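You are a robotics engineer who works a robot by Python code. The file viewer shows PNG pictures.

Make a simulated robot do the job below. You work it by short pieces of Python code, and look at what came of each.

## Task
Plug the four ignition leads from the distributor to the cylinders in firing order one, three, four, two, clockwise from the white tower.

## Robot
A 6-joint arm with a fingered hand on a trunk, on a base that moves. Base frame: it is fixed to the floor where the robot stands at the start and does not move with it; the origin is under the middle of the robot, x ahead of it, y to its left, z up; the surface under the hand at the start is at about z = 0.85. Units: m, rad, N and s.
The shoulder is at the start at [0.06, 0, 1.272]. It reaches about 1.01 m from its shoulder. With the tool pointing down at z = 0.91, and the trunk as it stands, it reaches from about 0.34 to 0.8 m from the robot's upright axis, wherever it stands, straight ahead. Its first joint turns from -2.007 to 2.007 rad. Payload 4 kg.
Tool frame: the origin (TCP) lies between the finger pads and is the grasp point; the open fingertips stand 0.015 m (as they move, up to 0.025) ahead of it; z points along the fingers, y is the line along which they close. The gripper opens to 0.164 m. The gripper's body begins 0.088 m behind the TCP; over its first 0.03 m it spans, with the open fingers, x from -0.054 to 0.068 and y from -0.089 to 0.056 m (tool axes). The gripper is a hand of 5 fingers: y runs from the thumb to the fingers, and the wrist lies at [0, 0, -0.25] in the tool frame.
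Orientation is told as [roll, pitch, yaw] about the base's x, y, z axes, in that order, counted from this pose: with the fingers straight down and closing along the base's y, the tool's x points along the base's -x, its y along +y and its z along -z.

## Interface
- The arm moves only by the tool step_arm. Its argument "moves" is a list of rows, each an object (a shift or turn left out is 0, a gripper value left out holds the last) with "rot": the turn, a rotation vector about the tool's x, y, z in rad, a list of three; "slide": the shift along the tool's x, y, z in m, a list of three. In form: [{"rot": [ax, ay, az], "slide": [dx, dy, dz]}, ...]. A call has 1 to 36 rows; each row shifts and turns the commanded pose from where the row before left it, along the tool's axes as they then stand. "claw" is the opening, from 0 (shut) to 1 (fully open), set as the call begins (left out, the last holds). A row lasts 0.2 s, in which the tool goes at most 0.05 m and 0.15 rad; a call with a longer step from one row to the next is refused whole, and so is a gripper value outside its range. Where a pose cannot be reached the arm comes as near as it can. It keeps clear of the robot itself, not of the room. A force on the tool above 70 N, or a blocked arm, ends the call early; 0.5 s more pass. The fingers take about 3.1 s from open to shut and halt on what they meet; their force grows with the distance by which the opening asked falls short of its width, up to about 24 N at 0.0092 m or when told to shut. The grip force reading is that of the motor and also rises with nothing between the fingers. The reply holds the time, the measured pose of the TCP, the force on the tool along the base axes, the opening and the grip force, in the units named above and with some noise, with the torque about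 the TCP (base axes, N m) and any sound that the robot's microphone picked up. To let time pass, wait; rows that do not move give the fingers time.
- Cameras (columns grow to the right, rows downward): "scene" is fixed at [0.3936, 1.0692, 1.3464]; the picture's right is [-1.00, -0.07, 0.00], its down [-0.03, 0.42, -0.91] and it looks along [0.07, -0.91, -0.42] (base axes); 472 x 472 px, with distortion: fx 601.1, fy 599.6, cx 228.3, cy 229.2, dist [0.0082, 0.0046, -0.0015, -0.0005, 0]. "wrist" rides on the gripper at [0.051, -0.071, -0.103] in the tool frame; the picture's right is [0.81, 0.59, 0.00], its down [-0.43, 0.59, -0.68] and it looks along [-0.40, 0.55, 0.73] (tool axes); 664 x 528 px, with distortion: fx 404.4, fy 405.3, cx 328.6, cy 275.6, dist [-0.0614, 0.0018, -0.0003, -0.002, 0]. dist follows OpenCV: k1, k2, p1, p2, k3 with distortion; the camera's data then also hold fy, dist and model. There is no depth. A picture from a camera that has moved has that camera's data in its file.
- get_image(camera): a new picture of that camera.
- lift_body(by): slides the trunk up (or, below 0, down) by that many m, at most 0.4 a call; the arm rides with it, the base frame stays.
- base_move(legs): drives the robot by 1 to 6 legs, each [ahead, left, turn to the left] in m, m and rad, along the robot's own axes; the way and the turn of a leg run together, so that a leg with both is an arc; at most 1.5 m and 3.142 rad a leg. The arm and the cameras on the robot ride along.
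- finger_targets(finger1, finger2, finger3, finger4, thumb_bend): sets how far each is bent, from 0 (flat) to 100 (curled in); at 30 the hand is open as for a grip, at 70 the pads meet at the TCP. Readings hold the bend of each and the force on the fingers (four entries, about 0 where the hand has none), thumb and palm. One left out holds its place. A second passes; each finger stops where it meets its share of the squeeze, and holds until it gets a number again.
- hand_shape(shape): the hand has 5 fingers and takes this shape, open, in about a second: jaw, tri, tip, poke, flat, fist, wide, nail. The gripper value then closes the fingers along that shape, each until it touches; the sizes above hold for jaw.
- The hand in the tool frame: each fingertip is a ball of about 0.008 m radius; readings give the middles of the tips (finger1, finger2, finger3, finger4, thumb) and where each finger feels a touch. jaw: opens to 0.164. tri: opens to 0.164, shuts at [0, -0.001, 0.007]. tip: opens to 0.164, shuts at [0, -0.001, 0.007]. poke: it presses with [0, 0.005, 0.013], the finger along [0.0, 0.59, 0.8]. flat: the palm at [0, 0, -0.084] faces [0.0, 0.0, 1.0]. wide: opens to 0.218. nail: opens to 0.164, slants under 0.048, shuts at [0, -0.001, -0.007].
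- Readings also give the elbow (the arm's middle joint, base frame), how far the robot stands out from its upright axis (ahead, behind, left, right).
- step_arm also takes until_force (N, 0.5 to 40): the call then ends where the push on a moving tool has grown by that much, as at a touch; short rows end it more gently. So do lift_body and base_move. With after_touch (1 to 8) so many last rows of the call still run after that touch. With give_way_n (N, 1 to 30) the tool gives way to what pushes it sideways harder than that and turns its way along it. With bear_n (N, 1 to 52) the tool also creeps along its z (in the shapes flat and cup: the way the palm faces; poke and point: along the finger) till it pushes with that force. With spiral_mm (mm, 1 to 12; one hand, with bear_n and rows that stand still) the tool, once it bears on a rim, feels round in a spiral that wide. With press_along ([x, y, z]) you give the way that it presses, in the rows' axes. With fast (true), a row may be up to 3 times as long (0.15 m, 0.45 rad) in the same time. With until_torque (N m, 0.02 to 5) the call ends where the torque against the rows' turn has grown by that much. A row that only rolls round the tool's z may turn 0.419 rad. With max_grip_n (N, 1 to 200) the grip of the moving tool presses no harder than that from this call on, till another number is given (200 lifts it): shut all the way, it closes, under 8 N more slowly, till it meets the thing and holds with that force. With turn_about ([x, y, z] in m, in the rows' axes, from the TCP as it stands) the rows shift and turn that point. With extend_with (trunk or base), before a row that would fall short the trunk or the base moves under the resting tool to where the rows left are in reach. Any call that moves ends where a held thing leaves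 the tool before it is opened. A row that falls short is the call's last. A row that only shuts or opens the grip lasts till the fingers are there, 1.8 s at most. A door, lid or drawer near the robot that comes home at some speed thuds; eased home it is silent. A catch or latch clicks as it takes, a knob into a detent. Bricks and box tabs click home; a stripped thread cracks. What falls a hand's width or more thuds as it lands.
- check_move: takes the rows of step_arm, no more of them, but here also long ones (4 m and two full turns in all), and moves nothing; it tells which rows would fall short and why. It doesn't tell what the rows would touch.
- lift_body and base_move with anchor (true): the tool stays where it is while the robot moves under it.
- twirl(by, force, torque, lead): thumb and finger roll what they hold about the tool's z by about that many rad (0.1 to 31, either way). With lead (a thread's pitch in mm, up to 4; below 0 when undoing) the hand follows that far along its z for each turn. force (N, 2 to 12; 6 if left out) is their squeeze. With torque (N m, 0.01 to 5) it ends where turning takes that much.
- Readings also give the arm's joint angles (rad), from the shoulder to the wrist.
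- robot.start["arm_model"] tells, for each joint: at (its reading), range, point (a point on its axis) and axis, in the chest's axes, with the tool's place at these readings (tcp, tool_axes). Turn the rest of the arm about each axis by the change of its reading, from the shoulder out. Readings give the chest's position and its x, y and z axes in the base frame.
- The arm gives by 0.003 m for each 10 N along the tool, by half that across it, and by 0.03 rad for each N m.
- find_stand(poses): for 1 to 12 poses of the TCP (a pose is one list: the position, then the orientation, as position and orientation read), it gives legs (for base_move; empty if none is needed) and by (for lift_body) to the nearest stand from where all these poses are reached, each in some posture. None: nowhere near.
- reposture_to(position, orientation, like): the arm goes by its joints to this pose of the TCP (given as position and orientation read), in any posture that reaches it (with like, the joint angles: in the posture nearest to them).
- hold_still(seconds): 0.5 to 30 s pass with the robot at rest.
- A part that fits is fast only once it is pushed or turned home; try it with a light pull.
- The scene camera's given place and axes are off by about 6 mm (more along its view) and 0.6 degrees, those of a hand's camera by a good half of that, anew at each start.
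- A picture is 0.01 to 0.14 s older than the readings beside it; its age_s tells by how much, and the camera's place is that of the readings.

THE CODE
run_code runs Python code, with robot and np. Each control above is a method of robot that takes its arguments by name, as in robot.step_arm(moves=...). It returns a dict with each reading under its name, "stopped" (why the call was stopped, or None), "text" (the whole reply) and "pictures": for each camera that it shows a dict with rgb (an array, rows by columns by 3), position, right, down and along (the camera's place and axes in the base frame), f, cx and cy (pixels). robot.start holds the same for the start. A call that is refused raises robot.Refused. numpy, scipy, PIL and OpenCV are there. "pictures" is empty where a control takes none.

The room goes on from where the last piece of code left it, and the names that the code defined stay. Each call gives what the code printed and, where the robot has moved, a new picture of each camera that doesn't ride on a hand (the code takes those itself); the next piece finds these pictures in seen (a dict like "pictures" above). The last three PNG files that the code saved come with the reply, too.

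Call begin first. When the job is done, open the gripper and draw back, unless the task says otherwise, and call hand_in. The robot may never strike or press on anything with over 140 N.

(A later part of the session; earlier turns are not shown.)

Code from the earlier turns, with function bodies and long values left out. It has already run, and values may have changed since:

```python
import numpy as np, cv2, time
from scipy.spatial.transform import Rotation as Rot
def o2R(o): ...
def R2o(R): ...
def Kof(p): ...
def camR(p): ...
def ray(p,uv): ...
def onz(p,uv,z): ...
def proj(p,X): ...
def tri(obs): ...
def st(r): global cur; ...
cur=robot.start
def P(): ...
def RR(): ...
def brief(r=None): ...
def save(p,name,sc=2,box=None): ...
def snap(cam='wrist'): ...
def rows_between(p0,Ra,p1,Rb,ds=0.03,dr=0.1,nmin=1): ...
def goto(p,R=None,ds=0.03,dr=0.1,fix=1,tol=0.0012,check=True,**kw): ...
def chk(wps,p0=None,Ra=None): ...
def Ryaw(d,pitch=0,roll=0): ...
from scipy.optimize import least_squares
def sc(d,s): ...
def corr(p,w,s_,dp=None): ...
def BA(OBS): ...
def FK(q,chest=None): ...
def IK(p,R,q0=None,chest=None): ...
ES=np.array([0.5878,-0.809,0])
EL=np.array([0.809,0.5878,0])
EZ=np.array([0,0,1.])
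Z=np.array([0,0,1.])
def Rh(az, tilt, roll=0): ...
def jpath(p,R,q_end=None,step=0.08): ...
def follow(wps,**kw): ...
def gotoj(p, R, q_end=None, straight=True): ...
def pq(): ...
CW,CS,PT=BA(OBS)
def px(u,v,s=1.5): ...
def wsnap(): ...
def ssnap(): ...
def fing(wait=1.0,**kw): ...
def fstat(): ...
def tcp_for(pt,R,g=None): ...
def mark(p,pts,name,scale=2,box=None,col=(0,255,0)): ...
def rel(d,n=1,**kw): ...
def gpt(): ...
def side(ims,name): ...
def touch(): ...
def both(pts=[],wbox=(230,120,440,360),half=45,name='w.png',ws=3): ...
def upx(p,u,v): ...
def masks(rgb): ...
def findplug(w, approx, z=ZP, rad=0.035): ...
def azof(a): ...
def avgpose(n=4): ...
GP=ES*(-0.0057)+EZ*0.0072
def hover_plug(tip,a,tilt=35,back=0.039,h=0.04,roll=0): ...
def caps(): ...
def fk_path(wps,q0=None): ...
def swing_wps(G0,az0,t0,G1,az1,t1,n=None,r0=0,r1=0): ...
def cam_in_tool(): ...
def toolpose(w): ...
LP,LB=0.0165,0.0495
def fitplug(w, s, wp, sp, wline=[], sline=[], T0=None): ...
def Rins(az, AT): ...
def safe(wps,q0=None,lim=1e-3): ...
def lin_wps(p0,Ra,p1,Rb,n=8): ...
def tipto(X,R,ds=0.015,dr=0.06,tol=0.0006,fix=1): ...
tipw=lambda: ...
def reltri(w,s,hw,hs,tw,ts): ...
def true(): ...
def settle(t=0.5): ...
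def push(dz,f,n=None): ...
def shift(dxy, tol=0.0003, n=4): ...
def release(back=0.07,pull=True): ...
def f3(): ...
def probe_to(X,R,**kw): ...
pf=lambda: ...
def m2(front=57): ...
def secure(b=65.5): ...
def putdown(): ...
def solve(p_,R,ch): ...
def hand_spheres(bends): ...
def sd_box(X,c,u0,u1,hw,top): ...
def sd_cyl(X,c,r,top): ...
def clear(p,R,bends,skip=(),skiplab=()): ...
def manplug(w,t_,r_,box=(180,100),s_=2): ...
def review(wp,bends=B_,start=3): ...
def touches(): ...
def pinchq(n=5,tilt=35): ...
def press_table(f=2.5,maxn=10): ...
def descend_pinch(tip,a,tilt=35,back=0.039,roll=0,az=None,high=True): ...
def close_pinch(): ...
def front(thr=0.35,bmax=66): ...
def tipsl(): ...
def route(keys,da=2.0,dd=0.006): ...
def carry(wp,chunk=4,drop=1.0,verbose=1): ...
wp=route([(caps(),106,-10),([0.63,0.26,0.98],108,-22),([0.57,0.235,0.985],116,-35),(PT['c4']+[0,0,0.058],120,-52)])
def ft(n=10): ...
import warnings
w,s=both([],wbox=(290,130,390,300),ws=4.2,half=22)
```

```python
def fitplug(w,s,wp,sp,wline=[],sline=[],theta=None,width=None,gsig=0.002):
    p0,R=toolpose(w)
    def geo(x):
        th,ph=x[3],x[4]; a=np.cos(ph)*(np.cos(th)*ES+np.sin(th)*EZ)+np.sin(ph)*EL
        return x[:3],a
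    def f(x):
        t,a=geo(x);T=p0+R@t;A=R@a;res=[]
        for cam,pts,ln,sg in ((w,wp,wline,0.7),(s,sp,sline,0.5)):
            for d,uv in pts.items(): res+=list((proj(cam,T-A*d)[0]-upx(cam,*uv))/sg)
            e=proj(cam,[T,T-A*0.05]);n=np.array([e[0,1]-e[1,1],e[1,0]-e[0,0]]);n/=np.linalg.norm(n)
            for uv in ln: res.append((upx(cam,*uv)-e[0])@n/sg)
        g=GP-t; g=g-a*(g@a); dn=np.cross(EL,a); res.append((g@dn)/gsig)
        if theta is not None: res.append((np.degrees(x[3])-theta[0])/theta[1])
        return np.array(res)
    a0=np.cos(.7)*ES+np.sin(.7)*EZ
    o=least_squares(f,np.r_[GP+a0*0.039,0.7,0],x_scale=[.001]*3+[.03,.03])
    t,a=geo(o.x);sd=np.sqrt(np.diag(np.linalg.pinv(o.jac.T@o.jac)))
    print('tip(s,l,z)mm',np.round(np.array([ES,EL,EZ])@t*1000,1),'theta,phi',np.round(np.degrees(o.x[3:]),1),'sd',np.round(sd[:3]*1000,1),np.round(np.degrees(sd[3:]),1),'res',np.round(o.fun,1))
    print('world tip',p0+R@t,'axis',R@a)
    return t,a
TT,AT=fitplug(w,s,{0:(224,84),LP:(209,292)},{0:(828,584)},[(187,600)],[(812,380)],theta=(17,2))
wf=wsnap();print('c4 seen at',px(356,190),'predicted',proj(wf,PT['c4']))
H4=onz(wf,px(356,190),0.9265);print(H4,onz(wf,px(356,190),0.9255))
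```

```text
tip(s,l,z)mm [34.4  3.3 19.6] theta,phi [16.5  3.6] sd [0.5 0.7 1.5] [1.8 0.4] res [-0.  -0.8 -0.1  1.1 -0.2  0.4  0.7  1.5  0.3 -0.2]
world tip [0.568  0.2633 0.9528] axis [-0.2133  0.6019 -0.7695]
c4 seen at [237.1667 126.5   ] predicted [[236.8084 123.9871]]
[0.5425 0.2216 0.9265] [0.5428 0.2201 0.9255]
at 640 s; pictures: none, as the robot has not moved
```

```python
H=np.array([0.5425,0.2216,0.9265])
def tip_wps(X0,R0_,X1,R1_,n):
    return [(x-R_@TT,R_) for x,R_ in lin_wps(X0,R0_,X1,R1_,n)]
settle();Ra=RR()
wp=tip_wps(tipw(),Ra,H+[0,0,0.014],Rh(118,-36),12)
review(wp,start=0);ok=carry(wp,chunk=3,drop=0.7);ft(6)
w,s=both([],wbox=(280,60,400,260),ws=3.6,half=25)
```

```text
[[-0.2341  0.5617  1.8829 -0.8919  0.7817  1.4148]
 [-0.225   0.5532  1.9077 -0.9192  0.7657  1.4288]
 [-0.2156  0.545   1.9322 -0.9476  0.7499  1.4438]
 [-0.2058  0.5372  1.9561 -0.9773  0.7346  1.4597]
 [-0.1958  0.5298  1.9796 -1.0083  0.7196  1.4767]
 [-0.1855  0.5228  2.0028 -1.0407  0.7051  1.4949]]
min j6 0.6980572778063554 max step 0.016700124969553976
{'c4': (24.9, 'f1.tip')}
0 [0.569 0.23  0.98 ] [1.7, 7.4, 0.1, 7.2, 1.4] z [6.5, 5.1] sep 28.0 l 0.8
3 [0.561 0.222 0.978] [1.5, 7.3, 0.0, 7.1, 1.3] z [7.5, 5.1] sep 28.0 l 0.8
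6 [0.556 0.211 0.975] [1.7, 7.4, 0.0, 7.2, 1.2] z [7.3, 5.2] sep 27.2 l 0.4
9 [0.55  0.202 0.973] [1.6, 7.4, 0.0, 7.2, 1.3] z [7.6, 5.4] sep 27.2 l 0.4
F [-0.0117  0.03   -0.2533] T [ 0.0367 -0.     -0.0067] sdT [0.0213 0.0245 0.0213]
contacts s,l,z [[8.5, 9.7, 9.1], [-3.3, 9.2, 6.9], [nan, nan, nan], [-2.4, -8.5, 5.1], [14.4, -6.9, 10.8]]
at 649 s; pictures: scene, w.png
```

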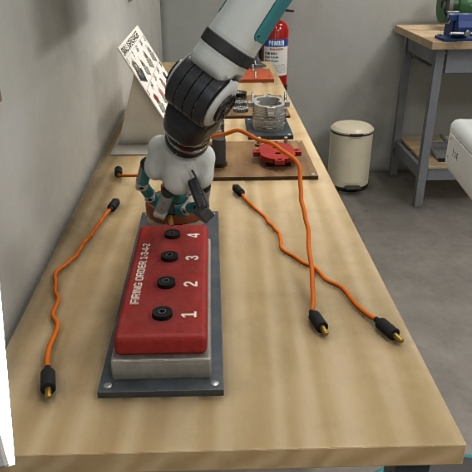

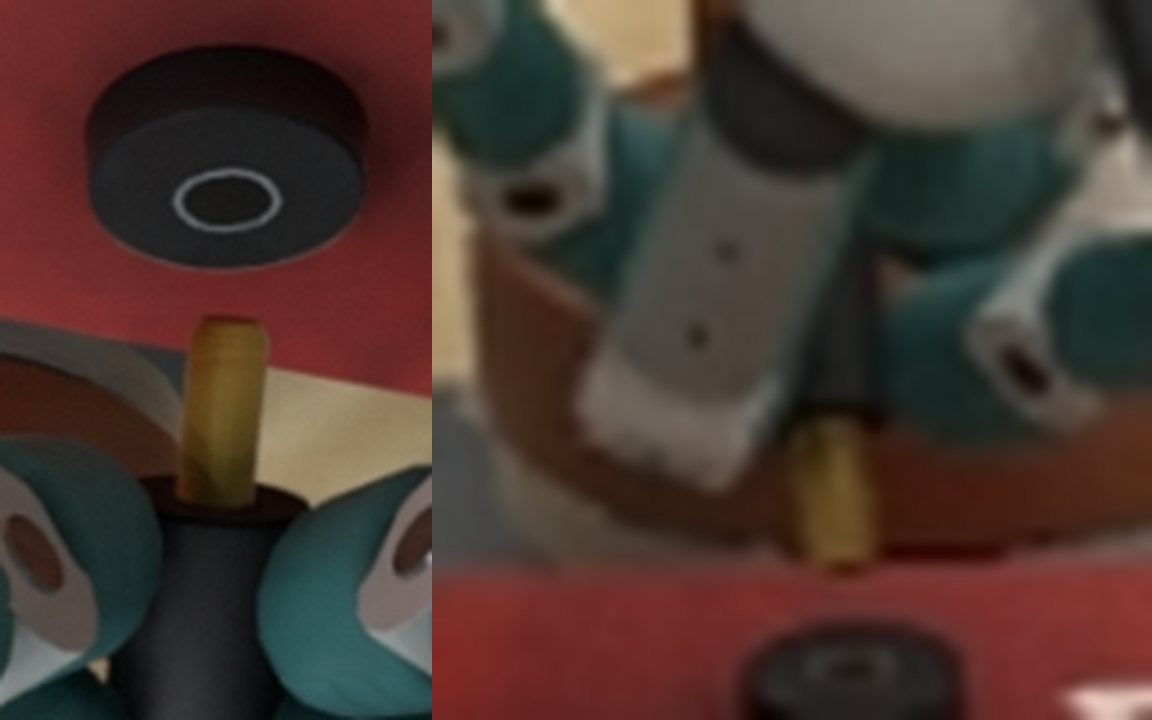

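```python
Ra=RR();wp=tip_wps(tipw(),Ra,H+[0,0,0.010],Rh(118,-50),12)
review(wp,start=0);ok=carry(wp,chunk=2,drop=0.5);ft(6)
w,s=both([],wbox=(280,60,400,260),ws=3.6,half=25)
```

```text
[[-0.1866  0.5291  2.0202 -1.1003  0.7063  1.5537]
 [-0.206   0.5377  2.0277 -1.1549  0.7333  1.619 ]
 [-0.225   0.5478  2.0341 -1.2044  0.7627  1.6797]
 [-0.2438  0.5595  2.0392 -1.2492  0.7941  1.736 ]
 [-0.2621  0.5727  2.0431 -1.2895  0.8274  1.788 ]
 [-0.28    0.5874  2.0458 -1.3256  0.8622  1.8361]]
min j6 0.7063430262076655 max step 0.03322019366191986
{'c4': (21.9, 'f1.tip')}
0 [0.552 0.203 0.974] [1.6, 7.4, 0.0, 7.2, 1.3] z [7.5, 5.0] sep 27.2 l 0.4
2 [0.549 0.205 0.973] [1.5, 7.3, 0.0, 7.1, 1.2] z [6.9, 4.9] sep 27.2 l 0.4
4 [0.549 0.205 0.975] [1.6, 7.2, 0.1, 7.1, 1.4] z [7.1, 4.7] sep 27.2 l 0.4
6 [0.548 0.207 0.975] [1.6, 7.2, 0.0, 7.1, 1.4] z [7.2, 5.4] sep 27.2 l 0.4
8 [0.546 0.207 0.974] [1.7, 7.2, 0.0, 6.9, 1.5] z [6.4, 4.1] sep 27.2 l 0.4
10 [0.547 0.208 0.974] [1.8, 7.1, 0.1, 6.8, 1.6] z [6.7, 5.2] sep 27.2 l 0.4
F [ 0.0317  0.0683 -0.46  ] T [0.0233 0.025  0.    ] sdT [0.0125 0.0161 0.0058]
contacts s,l,z [[8.4, 10.1, 9.0], [-3.4, 8.7, 6.8], [nan, nan, nan], [-2.1, -8.0, 4.9], [14.8, -7.4, 11.1]]
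at 657 s; pictures: scene, w.png
```

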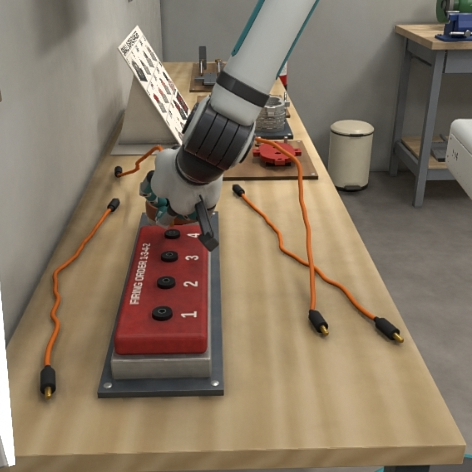

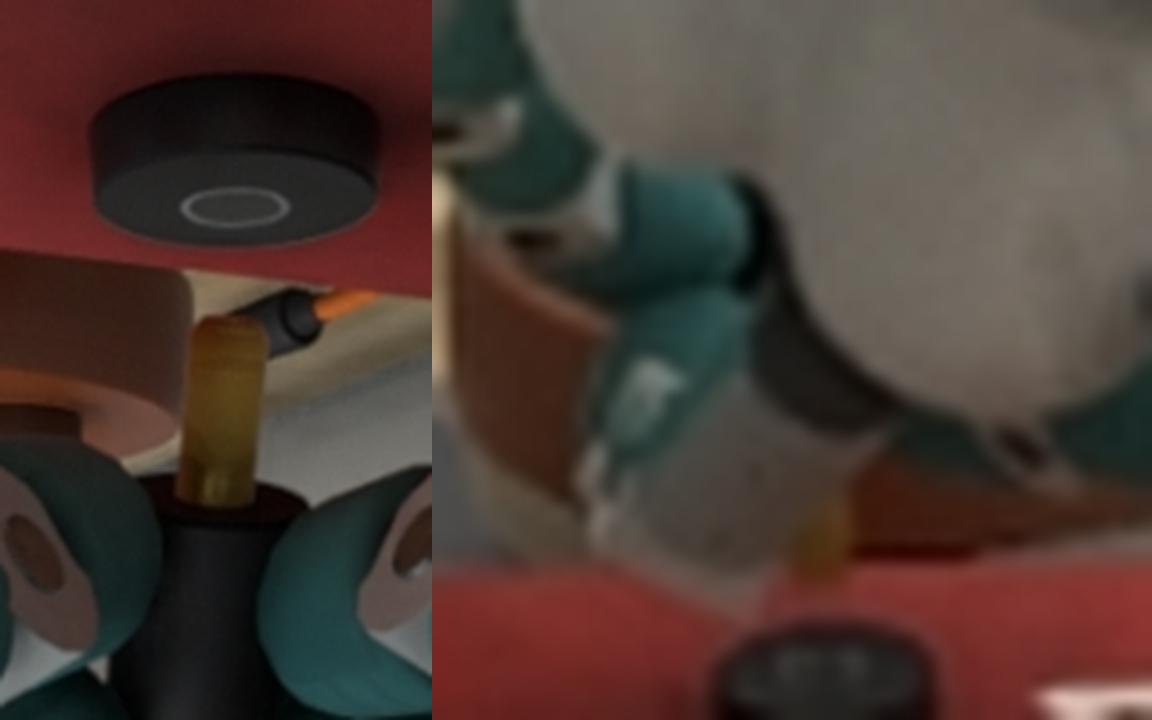

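```python
def Rslant(az,slant,AT_=None):
    # plug axis leans by slant (deg) from straight down toward the hand's side az
    AT_=AT if AT_ is None else AT_
    R=Rins(az,AT_);d=np.array([np.cos(np.radians(az)),np.sin(np.radians(az)),0])
    return Rot.from_rotvec(np.cross(-Z,d)*np.radians(slant)).as_matrix()@R
def hole(w,u,v,z): return onz(w,upx(w,u,v),z)
R=Rslant(120,21);print(R@AT,clear(H-R@TT,R,[65,67,100,67,65])[:4],clear(H-[0,0,0.008]-Rslant(120,10)@TT,Rslant(120,10),[65,67,100,67,65])[:4])
tipto(H+[0,0,0.004],R,ds=0.002,dr=0.02);print(tipw())
w,s=both([H,tipw()],wbox=(280,80,400,230),ws=4.8,half=25)
```

```text
[-0.1792  0.3103 -0.9336] [(10.1, 'c4', 'f1.tip'), (16.1, 'cover', 'f1.tip'), (17.3, 'c3', 'f1.1'), (42.7, 'c2', 'cam')] [(-13.3, 'cover', 'cam'), (-1.3, 'c3', 'f1.1'), (1.6, 'c4', 'f1.tip'), (33.5, 'c2', 'cam')]
[0.544  0.2223 0.9305]
at 660 s; pictures: scene, w.png
```

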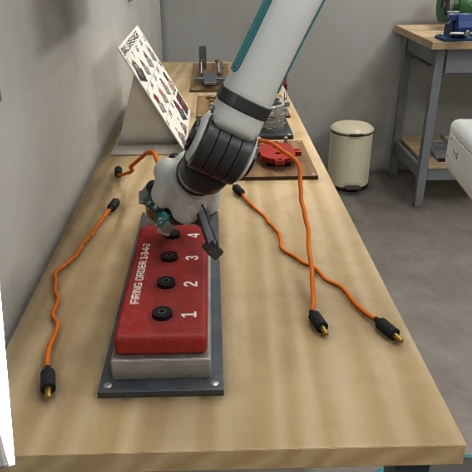

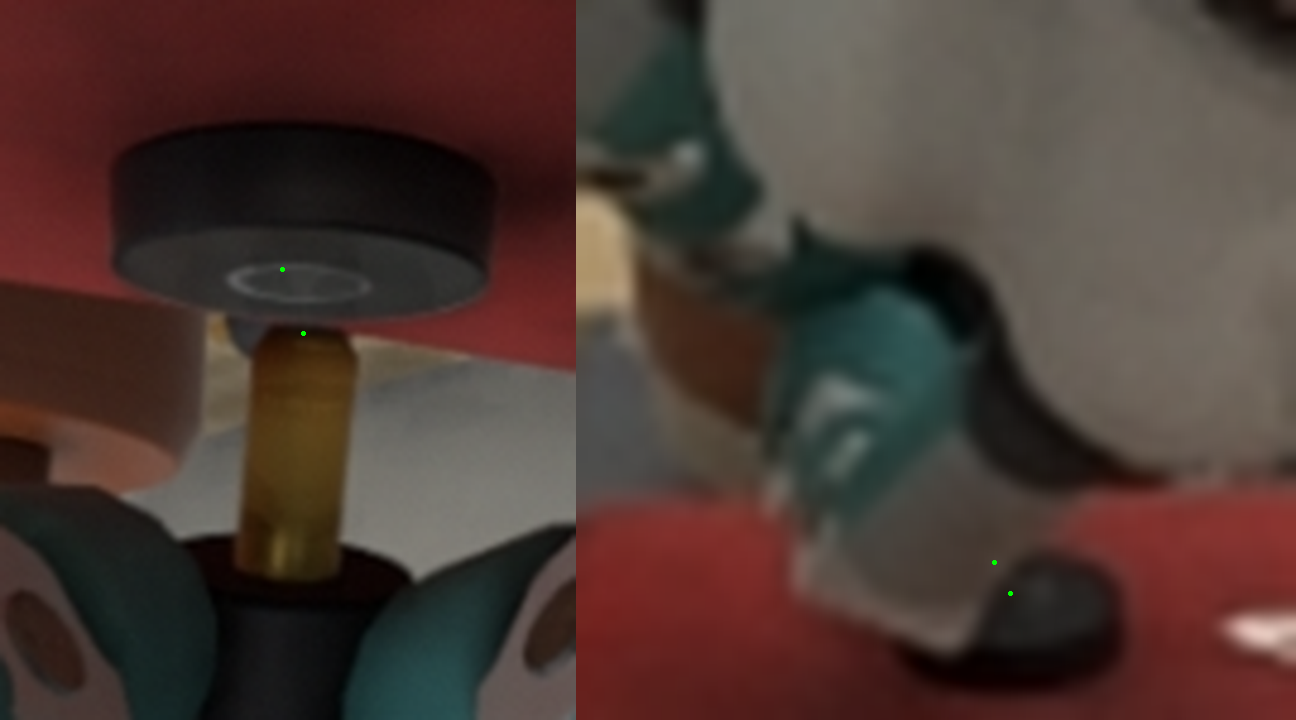

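```python
def right(): 
    v=RR()@EL;v[2]=0;return v/np.linalg.norm(v)
def fwd(): 
    v=RR()@EZ;v[2]=0;return v/np.linalg.norm(v)
zh=0.9274
X0=tipw()-right()*0.0006
def down_to(z,XY,f=2.0,step=0.0012,n=12):
    # step down, re-centring, until the push exceeds f
    for i in range(n):
        t=tipw();e=np.r_[(np.array(XY[:2])-t[:2]),0];e=e*0.7 if np.linalg.norm(e)>0.0003 else e*0
        rel(e+[0,0,-step]);settle();F=cur['mean force']
        snd=[l for l in cur['text'].split('\n') if l.startswith('heard')]
        print('depth',round((zh-tipw()[2])*1000,1),'xy',np.round((tipw()[:2]-XY[:2])*1000,1),'F',F,cur['finger forces'][:5],snd)
        if F[2]>f or tipw()[2]<z: break
down_to(zh-0.004,X0)
w,s=both([],wbox=(280,80,400,230),ws=4.8,half=25)
```

```text
depth -2.0 xy [-1.4  0.4] F [0.1, 0.25, -0.33] [1.8, 6.9, 0.0, 6.5, 1.5] []
depth -1.4 xy [0.3 0.1] F [-0.12, -0.18, -0.35] [1.7, 6.9, 0.1, 6.5, 1.5] []
depth 0.8 xy [-1.  -1.1] F [0.19, -0.37, -0.32] [1.6, 6.9, 0.1, 6.6, 1.6] []
depth 1.4 xy [1.2 0.6] F [-1.51, -0.37, -0.01] [2.4, 7.2, 0.0, 5.2, 6.4] []
depth 3.2 xy [0.3 0.5] F [0.12, -0.23, 1.43] [2.9, 7.1, 0.1, 6.2, 4.9] []
depth 3.6 xy [0.2 0.4] F [0.6, -0.33, 1.02] [3.1, 6.1, 0.0, 7.2, 0.0] []
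depth 4.5 xy [-2.5 -0.3] F [1.31, 0.23, 1.13] [4.5, 6.7, 0.0, 6.8, 2.4] []
at 670 s; pictures: scene, w.png
```

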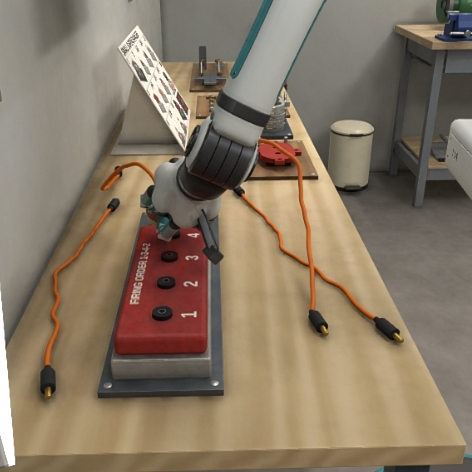

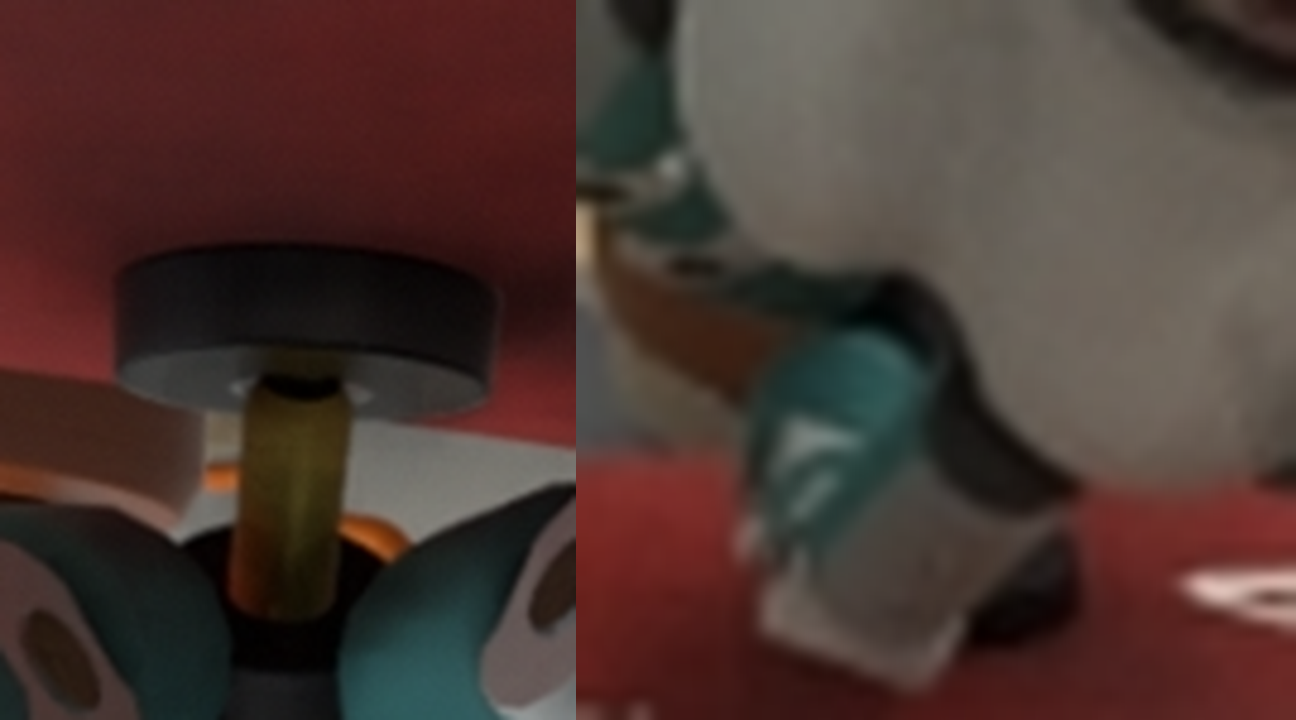

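```python
ft(6);fstat()
def gam(p,g=0.6):
    q=dict(p);q['rgb']=(255*(p['rgb']/255.)**g).astype(np.uint8);return q
w=wsnap();mark(gam(w),[],'w.png',4,(250,110,420,330))
```

```text
F [ 1.5883 -0.0067  1.1883] T [ 0.02   -0.0333  0.0017] sdT [0.0191 0.0269 0.0157]
contacts s,l,z [[14.9, 8.9, 14.3], [-8.7, 7.5, 12.9], [nan, nan, nan], [-6.5, -8.9, 13.1], [15.3, -6.2, 10.9]]
bend [65.0, 69.0, 100.0, 69.0, 65.0] ff [4.5, 6.7, 0.0, 6.7, 2.5, 0.0] tips(s,l,z)mm [[12.6, 13.2, 5.2], [-4.8, 9.4, 4.8], [21.5, 1.0, -46.9], [-2.5, -12.1, 4.2], [14.8, -10.8, 5.9]]
at 673 s; pictures: scene, w.png
```

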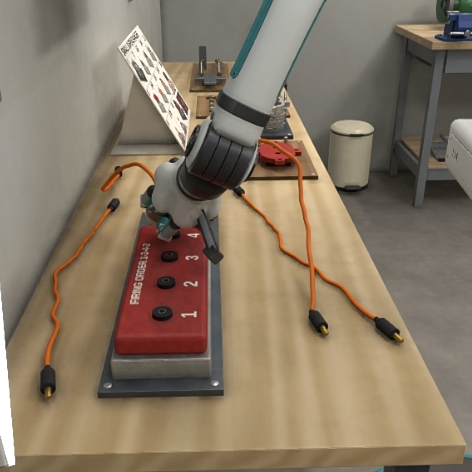

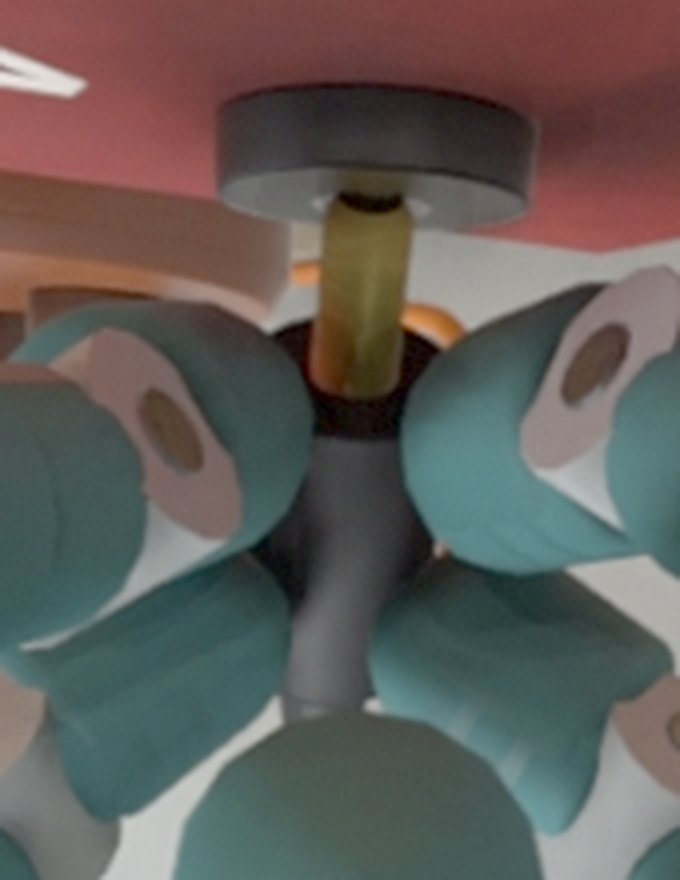

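```python
def cpx(u,v,box=(250,110),s_=4): return (np.array([u,v],float)+.5)/s_-.5+np.array(box)
p0,R0w=toolpose(w)
o_,d_=ray(w,cpx(372,196));dv=np.array([np.cos(np.radians(120)),np.sin(np.radians(120)),0])
Tw=o_+d_*((H-o_)@dv+0.001)/(d_@dv);TT=R0w.T@(Tw-p0)
th=np.radians(-6);ph=np.radians(3);AT=np.cos(ph)*(np.cos(th)*ES+np.sin(th)*EZ)+np.sin(ph)*EL
print(Tw,np.array([ES,EL,EZ])@TT,proj(w,Tw-R0w@AT*LP),cpx(357,378))
for thd in (-15,-10,-5,0,5):
    th=np.radians(thd);A_=np.cos(ph)*(np.cos(th)*ES+np.sin(th)*EZ)+np.sin(ph)*EL
    print(thd,proj(w,Tw-R0w@A_*LP),proj(w,Tw-R0w@A_*LB),np.array([ES,EL,EZ])@(TT-A_*0.040)*1000)
```

```text
[0.5409 0.2218 0.9259] [0.0321 0.0031 0.0176] [[339.0232 200.1389]] [338.875 204.125]
-15 [[338.8843 195.0391]] [[333.1825 250.2513]] [-6.4595  1.0546 27.9586]
-10 [[338.9585 197.9664]] [[333.2777 258.51  ]] [-7.2137  1.0546 24.5564]
-5 [[339.0401 200.6572]] [[333.3823 266.44  ]] [-7.6685  1.0546 21.1015]
0 [[339.1289 203.0914]] [[333.4967 274.004 ]] [-7.8205  1.0546 17.62  ]
5 [[339.2245 205.249 ]] [[333.6212 281.1589]] [-7.6685  1.0546 14.1386]
at 673 s; pictures: none, as the robot has not moved
```

```python
th=0;AT=np.cos(ph)*ES+np.sin(ph)*EL
settle();Ra=RR();Rb=Rh(120,0);X0=tipw()
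wp=tip_wps(X0,Ra,X0+[0,0,0.006]-dv*0.002,Ra,2)+tip_wps(X0+[0,0,0.006]-dv*0.002,Ra,H+dv*0.036+[0,0,0.014],Rb,26)
review(wp,[65,68,100,68,65],start=0);ok=carry(wp,chunk=4,drop=1.5);ft(4)
w,s=both([H],wbox=(230,100,440,340),ws=3,half=40)
```

```text
[[-0.3045  0.6355  2.0466 -1.4023  0.9072  1.8559]
 [-0.2669  0.5858  2.0446 -1.3027  0.8185  1.7336]
 [-0.2146  0.543   2.03   -1.1327  0.7173  1.5421]
 [-0.1582  0.5173  2.0044 -0.9115  0.6457  1.3028]
 [-0.0998  0.5085  1.9689 -0.6504  0.6145  1.0278]
 [-0.0413  0.5162  1.925  -0.3833  0.6286  0.7514]
 [ 0.0156  0.5391  1.874  -0.1465  0.6832  0.5101]]
min j6 0.6137597124750457 max step 0.07059375023723036
{'c4': (9.5, 'f1.tip'), 'cover': (15.5, 'f1.tip'), 'c3': (16.9, 'f1.1')}
0 [0.548 0.208 0.968] [2.0, 7.9, 0.0, 7.4, 2.2] z [12.1, 12.6] sep 21.3 l -1.4
4 [0.548 0.21  0.967] [1.9, 7.8, 0.0, 7.4, 2.0] z [13.0, 13.3] sep 21.3 l -1.4
8 [0.547 0.21  0.965] [2.0, 7.8, 0.1, 7.3, 2.1] z [11.6, 13.6] sep 21.3 l -1.4
12 [0.547 0.21  0.963] [2.0, 7.8, 0.0, 7.5, 2.1] z [11.5, 12.1] sep 21.3 l -1.4
16 [0.545 0.213 0.957] [2.1, 7.8, 0.0, 7.4, 2.0] z [12.3, 13.2] sep 21.3 l -1.4
20 [0.543 0.217 0.956] [2.1, 7.6, 0.0, 7.4, 1.9] z [11.1, 13.5] sep 21.3 l -1.4
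24 [0.541 0.219 0.953] [2.1, 7.8, 0.0, 7.4, 1.9] z [11.9, 12.9] sep 21.3 l -1.4
F [ 0.07    0.1375 -0.2175] T [0.0375 0.     0.0025] sdT [0.0109 0.0274 0.0311]
contacts s,l,z [[6.5, 10.5, 10.0], [-8.5, 6.4, 12.2], [nan, nan, nan], [-5.0, -8.8, 13.0], [11.0, -5.7, 8.9]]
at 685 s; pictures: scene, w.png
```

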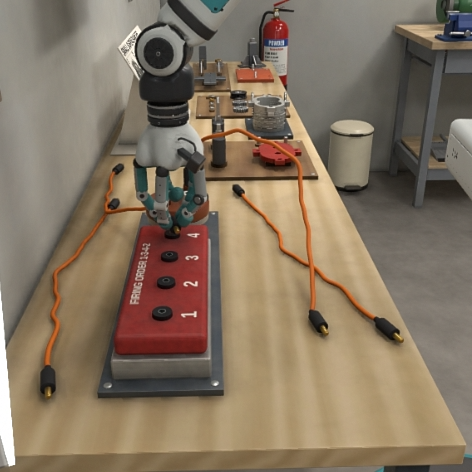

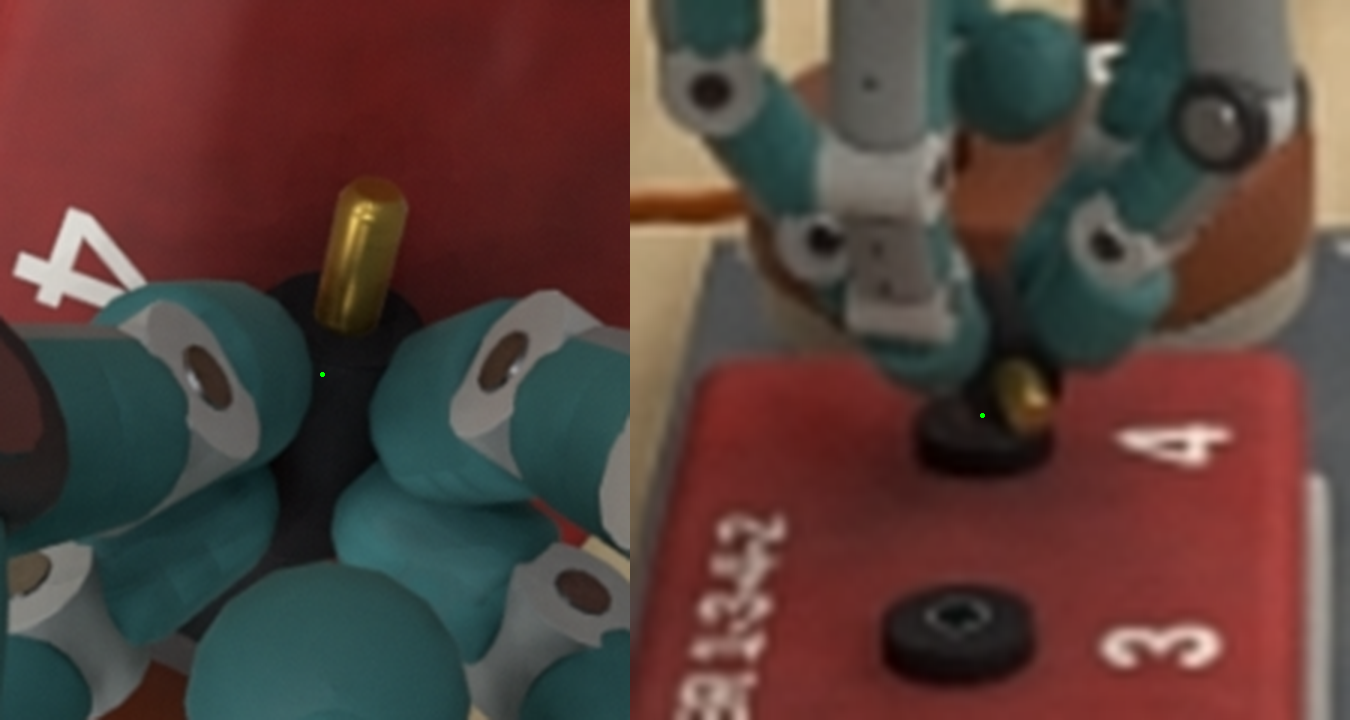

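```python
TT,AT=fitplug(w,s,{0:(372,196),LP:(347,320)},{0:(1033,412)},[(306,500)],[],theta=(0,4),gsig=0.02)
A=RR()@AT;A[2]=0;A/=np.linalg.norm(A);print(azof(A))
Hc=H+[0.0008,0.0003,0]
X=Hc+A*0.027+[0,0,0.0125]
wp=tip_wps(tipw(),RR(),X,RR(),4);carry(wp,drop=1.5)
for i in range(8):
    rel([0,0,-0.0012]);settle();print(np.round(tipw(),4),cur['mean force'],cur['finger forces'])
    if cur['mean force'][2]>2.5: break
w,s=both([H],wbox=(230,100,440,340),ws=3,half=40)
```

```text
tip(s,l,z)mm [31.5  6.6 14.8] theta,phi [-4.7  8.3] sd [0.4 0.5 1. ] [1.7 0.5] res [ 0.2 -0.4 -0.8  0.3  0.3 -1.2 -0.2  0.5 -1.2]
world tip [0.529  0.2541 0.9434] axis [-0.3691  0.9257  0.0828]
111.73865541589558
0 [0.545 0.213 0.948] [2.1, 7.7, 0.0, 7.4, 1.9] z [11.6, 13.3] sep 21.3 l -1.4
[0.5328 0.2462 0.9367] [-0.22, 0.06, 0.11] [2.0, 7.8, 0.1, 7.3, 1.9, 0.0]
[0.5327 0.2475 0.9353] [0.18, 0.24, 0.09] [2.0, 8.1, 0.1, 7.5, 1.9, 0.0]
[0.5328 0.2474 0.9352] [0.31, 0.5, 2.58] [2.2, 8.3, 0.1, 7.9, 1.9, 0.1]
at 690 s; pictures: scene, w.png
```

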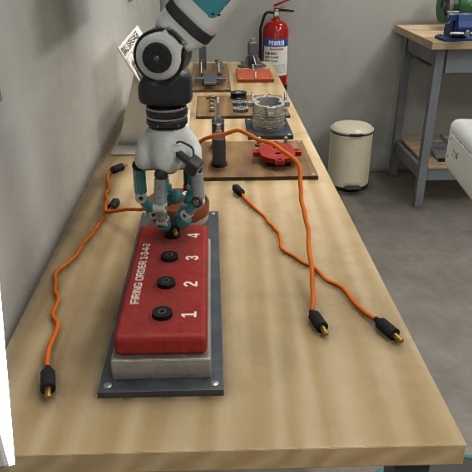

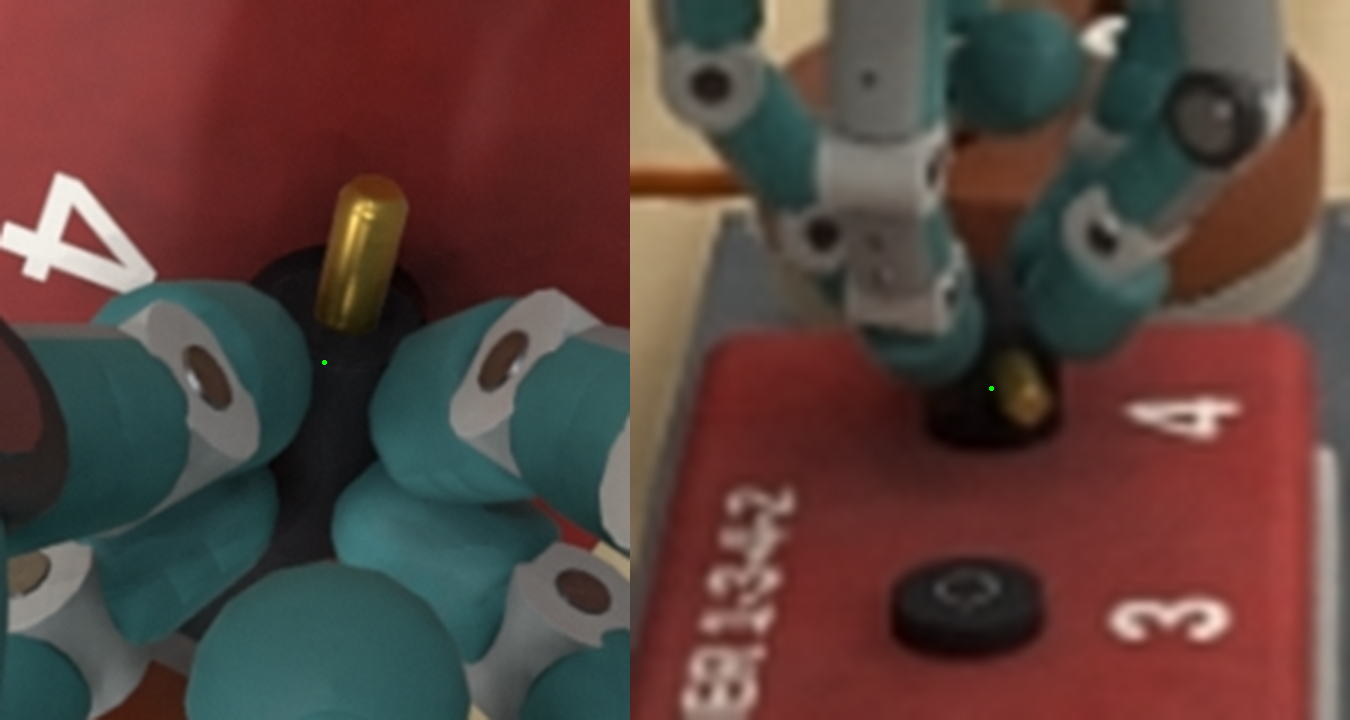

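```python
fing(finger2=65,finger4=65,wait=0.5);true();fstat();print(cur['mean force'])
i1=mark(wsnap(),[],None,2.5,(230,100,440,340))
t=np.array(cur['fingertips']);Ft=(t[0]+t[4])/2+ES*0.0035+EZ*0.0005;Fw=P()+RR()@Ft;print(Fw)
Ra=RR()
for k,(az_,tl) in enumerate([(118,10),(116,20)]):
    R=Rh(az_,tl);goto(Fw-A*0.001*(k+1)-R@Ft,R,dr=0.03,fix=0);settle();print(tl,'caps',caps(),P()+RR()@Ft,cur['mean force'],cur['finger forces'])
w=wsnap();s=ssnap();c=proj(s,H)[0].astype(int)
side([i1,mark(w,[],None,2.5,(230,100,440,340)),mark(s,[],None,7.5,(c[0]-40,c[1]-55,c[0]+40,c[1]+25))],'w.png')
```

```text
bend [64.0, 65.0, 100.0, 65.0, 65.0] ff [2.8, 0.0, 0.1, 0.1, 4.7, 0.0] tips(s,l,z)mm [[15.2, 12.9, 6.7], [-9.1, 18.1, 3.9], [21.5, 1.0, -46.9], [-4.8, -20.6, 4.1], [15.3, -11.2, 7.7]]
[-2.69, 0.6, 4.41]
[0.5327 0.2339 0.9425]
10 caps [0.5471 0.2076 0.9406] [0.5362 0.2326 0.9419] [0.97, -0.93, 3.11] [0.2, 1.5, 0.0, 0.0, 0.9, 0.0]
STOPPED stopped in row 7: the held thing left the tool; the commanded pose is now the measured one
20 caps [0.541  0.2083 0.938 ] [0.5322 0.2332 0.9434] [-0.38, 0.59, 3.01] [2.3, 0.3, 0.1, 0.0, 1.2, 0.1]
at 698 s; pictures: scene, w.png
```

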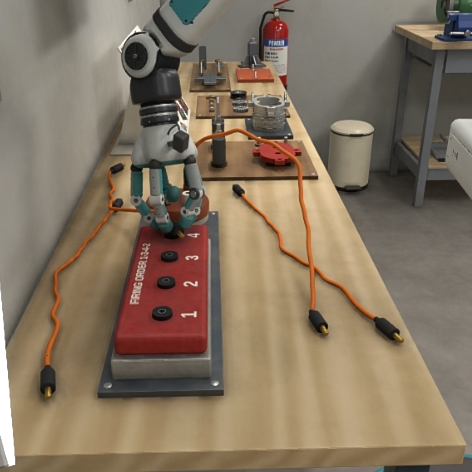

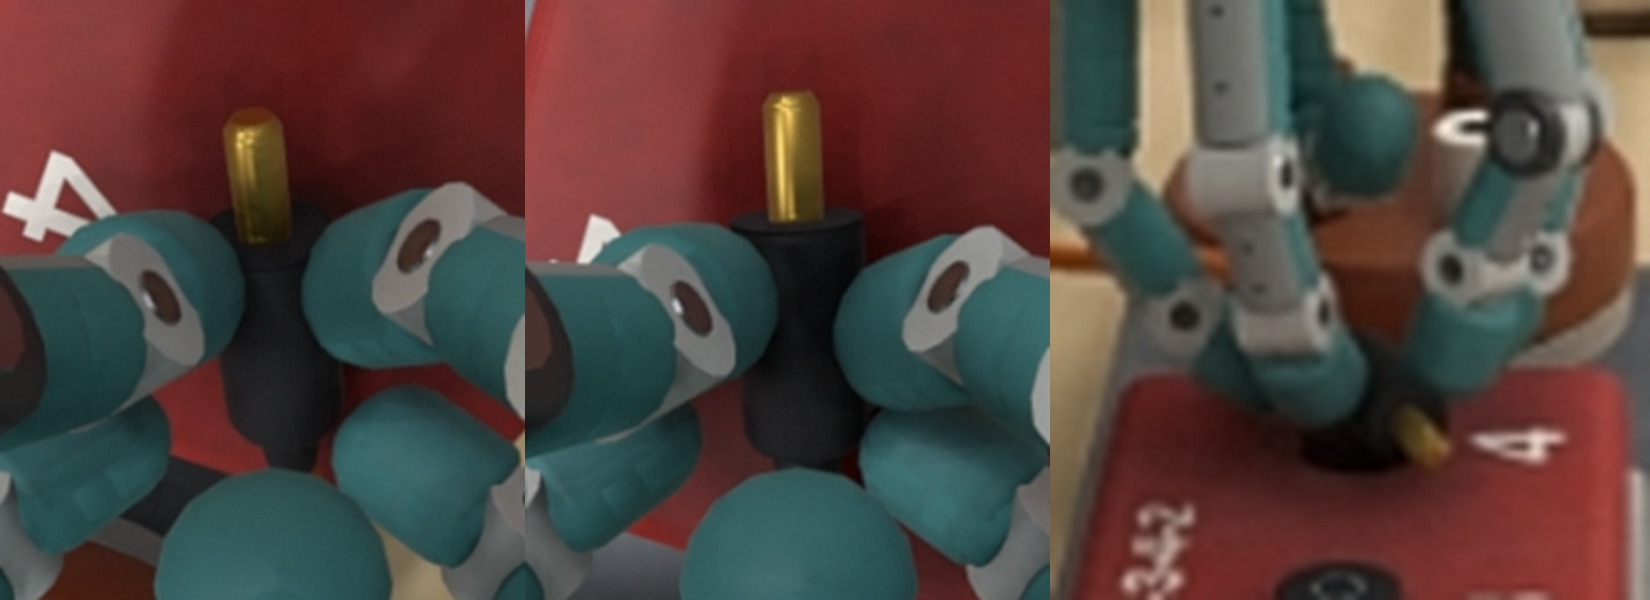

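```python
t=np.array(cur['fingertips']);Ft=(t[0]+t[4])/2+ES*0.0035+EZ*0.0005;Fw=P()+RR()@Ft
R=Rh(118,3);goto(Fw-R@Ft-[0,0,0.0005],R,dr=0.03,fix=0);settle();print(caps(),P()+RR()@Ft,cur['mean force'],cur['finger forces'])
for b in (64,63,62.5):
    fing(finger1=b,thumb_bend=b,wait=0);rel([0,0,-0.002]+A*-0.0012);settle();print(b,caps(),cur['mean force'],cur['finger forces'])
fstat()
w=wsnap();s=ssnap()
side([mark(w,[],None,2.5,(230,100,440,340)),mark(s,[],None,7.5,(c[0]-40,c[1]-55,c[0]+40,c[1]+25))],'w.png')
```

```text
[0.5454 0.2086 0.9446] [0.5362 0.2321 0.9423] [-0.5, 0.34, 0.49] [2.7, 0.0, 0.1, 0.1, 2.7, 0.1]
64 [0.5455 0.2092 0.9411] [-0.22, 1.23, 2.52] [9.9, 1.3, 0.0, 0.1, 10.4, 0.0]
63 [0.5444 0.2064 0.9378] [-1.11, 1.32, 1.86] [6.4, 0.6, 0.0, 0.0, 6.6, 0.0]
62.5 [0.5447 0.2068 0.9362] [0.08, 0.56, 0.43] [1.9, 0.0, 0.0, 0.0, 1.2, 0.0]
bend [63.0, 65.0, 100.0, 65.0, 61.0] ff [1.9, 0.0, 0.0, 0.0, 1.2, 0.0] tips(s,l,z)mm [[17.8, 14.9, 6.7], [-6.4, 17.2, 5.9], [21.5, 1.0, -46.9], [-6.3, -17.5, 5.5], [20.7, -15.3, 7.6]]
at 710 s; pictures: scene, w.png
```

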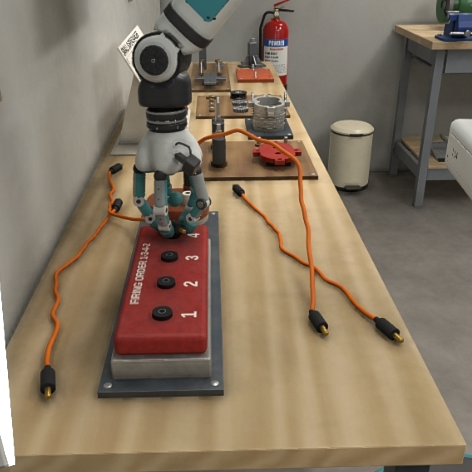

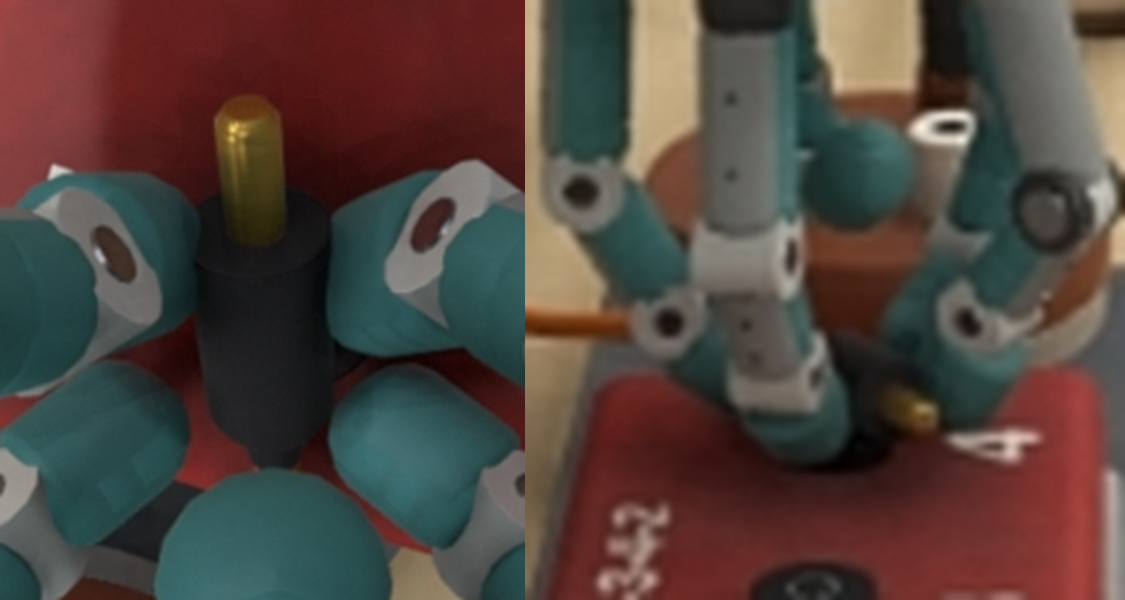

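```python
fing(finger1=66,thumb_bend=66,wait=0.5);fing(finger2=69,finger4=69,wait=0.5);true();fstat();touch()
G0=caps()
wp=route([(G0,118,3),(G0+[0,0,0.012],118,3),([0.60,0.26,0.95],108,3),([0.655,0.29,0.945],100,3),([0.658,0.295,0.875],100,3)],dd=0.008)
review(wp,[63,66,100,66,63],start=0);ok=carry(wp,chunk=5,drop=2.5)
```

```text
bend [64.0, 66.0, 100.0, 66.0, 67.0] ff [11.2, 6.9, 0.0, 7.2, 12.6, 0.0] tips(s,l,z)mm [[12.7, 14.9, 7.8], [-4.4, 15.1, 10.2], [21.5, 1.0, -46.9], [-4.6, -13.1, 8.7], [14.9, -10.3, 7.5]]
['touch: [[0.015, -0.0034, 0.0077], [0.0039, 0.0085, 0.0096], -, [-0.0091, -0.0018, 0.0087], [0.0032, -0.0159, 0.0084]]']
[[ 0.0907  0.6143  1.7805  0.0624  0.7763  0.3186]
 [ 0.0601  0.6333  1.7237  0.0634  0.8103  0.4025]
 [ 0.0218  0.6767  1.6422  0.0647  0.8434  0.5113]
 [-0.0113  0.7287  1.5478  0.065   0.8807  0.6161]
 [-0.0346  0.7998  1.4269  0.0642  0.9257  0.7121]
 [-0.0516  0.8702  1.326   0.0636  0.9526  0.7833]
 [-0.0549  0.9252  1.3132  0.0657  0.9103  0.7832]
 [-0.0582  0.984   1.2927  0.0678  0.872   0.7832]]
min j6 0.7762506709639008 max step 0.03390347237494251
{'c4': (6.6, 'f2.tip'), 'cover': (6.4, 'f4.1'), 'plate': (21.7, 'f4.tip'), 'table': (15.7, 'f4.tip')}
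0 [0.563 0.227 0.943] [11.9, 6.4, 0.0, 6.1, 12.1] z [9.7, 8.8] sep 28.0 l 0.9
5 [0.592 0.252 0.946] [11.7, 6.4, 0.0, 6.1, 12.0] z [9.2, 8.4] sep 28.0 l 0.9
10 [0.623 0.274 0.945] [11.8, 6.3, 0.1, 6.1, 12.1] z [9.0, 8.2] sep 28.0 l 0.9
15 [0.656 0.292 0.94 ] [11.9, 6.2, 0.0, 6.1, 12.0] z [9.0, 8.3] sep 27.7 l 1.1
20 [0.66  0.296 0.903] [11.9, 6.2, 0.1, 6.2, 11.9] z [9.1, 9.2] sep 27.7 l 1.1
25 [0.66  0.296 0.872] [12.0, 6.3, 0.1, 6.3, 11.9] z [8.2, 9.1] sep 27.7 l 1.1
at 724 s; pictures: scene
```

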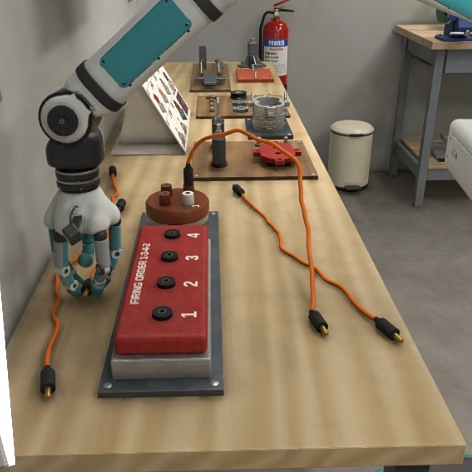

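```python
rel([0,0,-0.014],8,until_force=3);settle();print(caps(),cur['mean force'])
fing(finger2=62,finger4=62,wait=0);fing(finger1=57,thumb_bend=57,wait=0.5);true()
rel([0,0,0.03],4);settle()
R=Rh(100,39);goto(tcp_for([0.66,0.30,0.90],R),R,ds=0.008,dr=0.08,fix=0);settle();pq()
w=wsnap();s=ssnap();side([mark(w,[],None,2,(180,100,490,400)),mark(s,[],None,3,(40,140,220,340))],'w.png')
```

```text
[0.6615 0.2962 0.8597] [-0.3, -0.01, 0.8]
q [0.157, 1.122, 0.0, 1.1, 0.674, 1.257, 0.281]
at 734 s; pictures: scene, w.png
```

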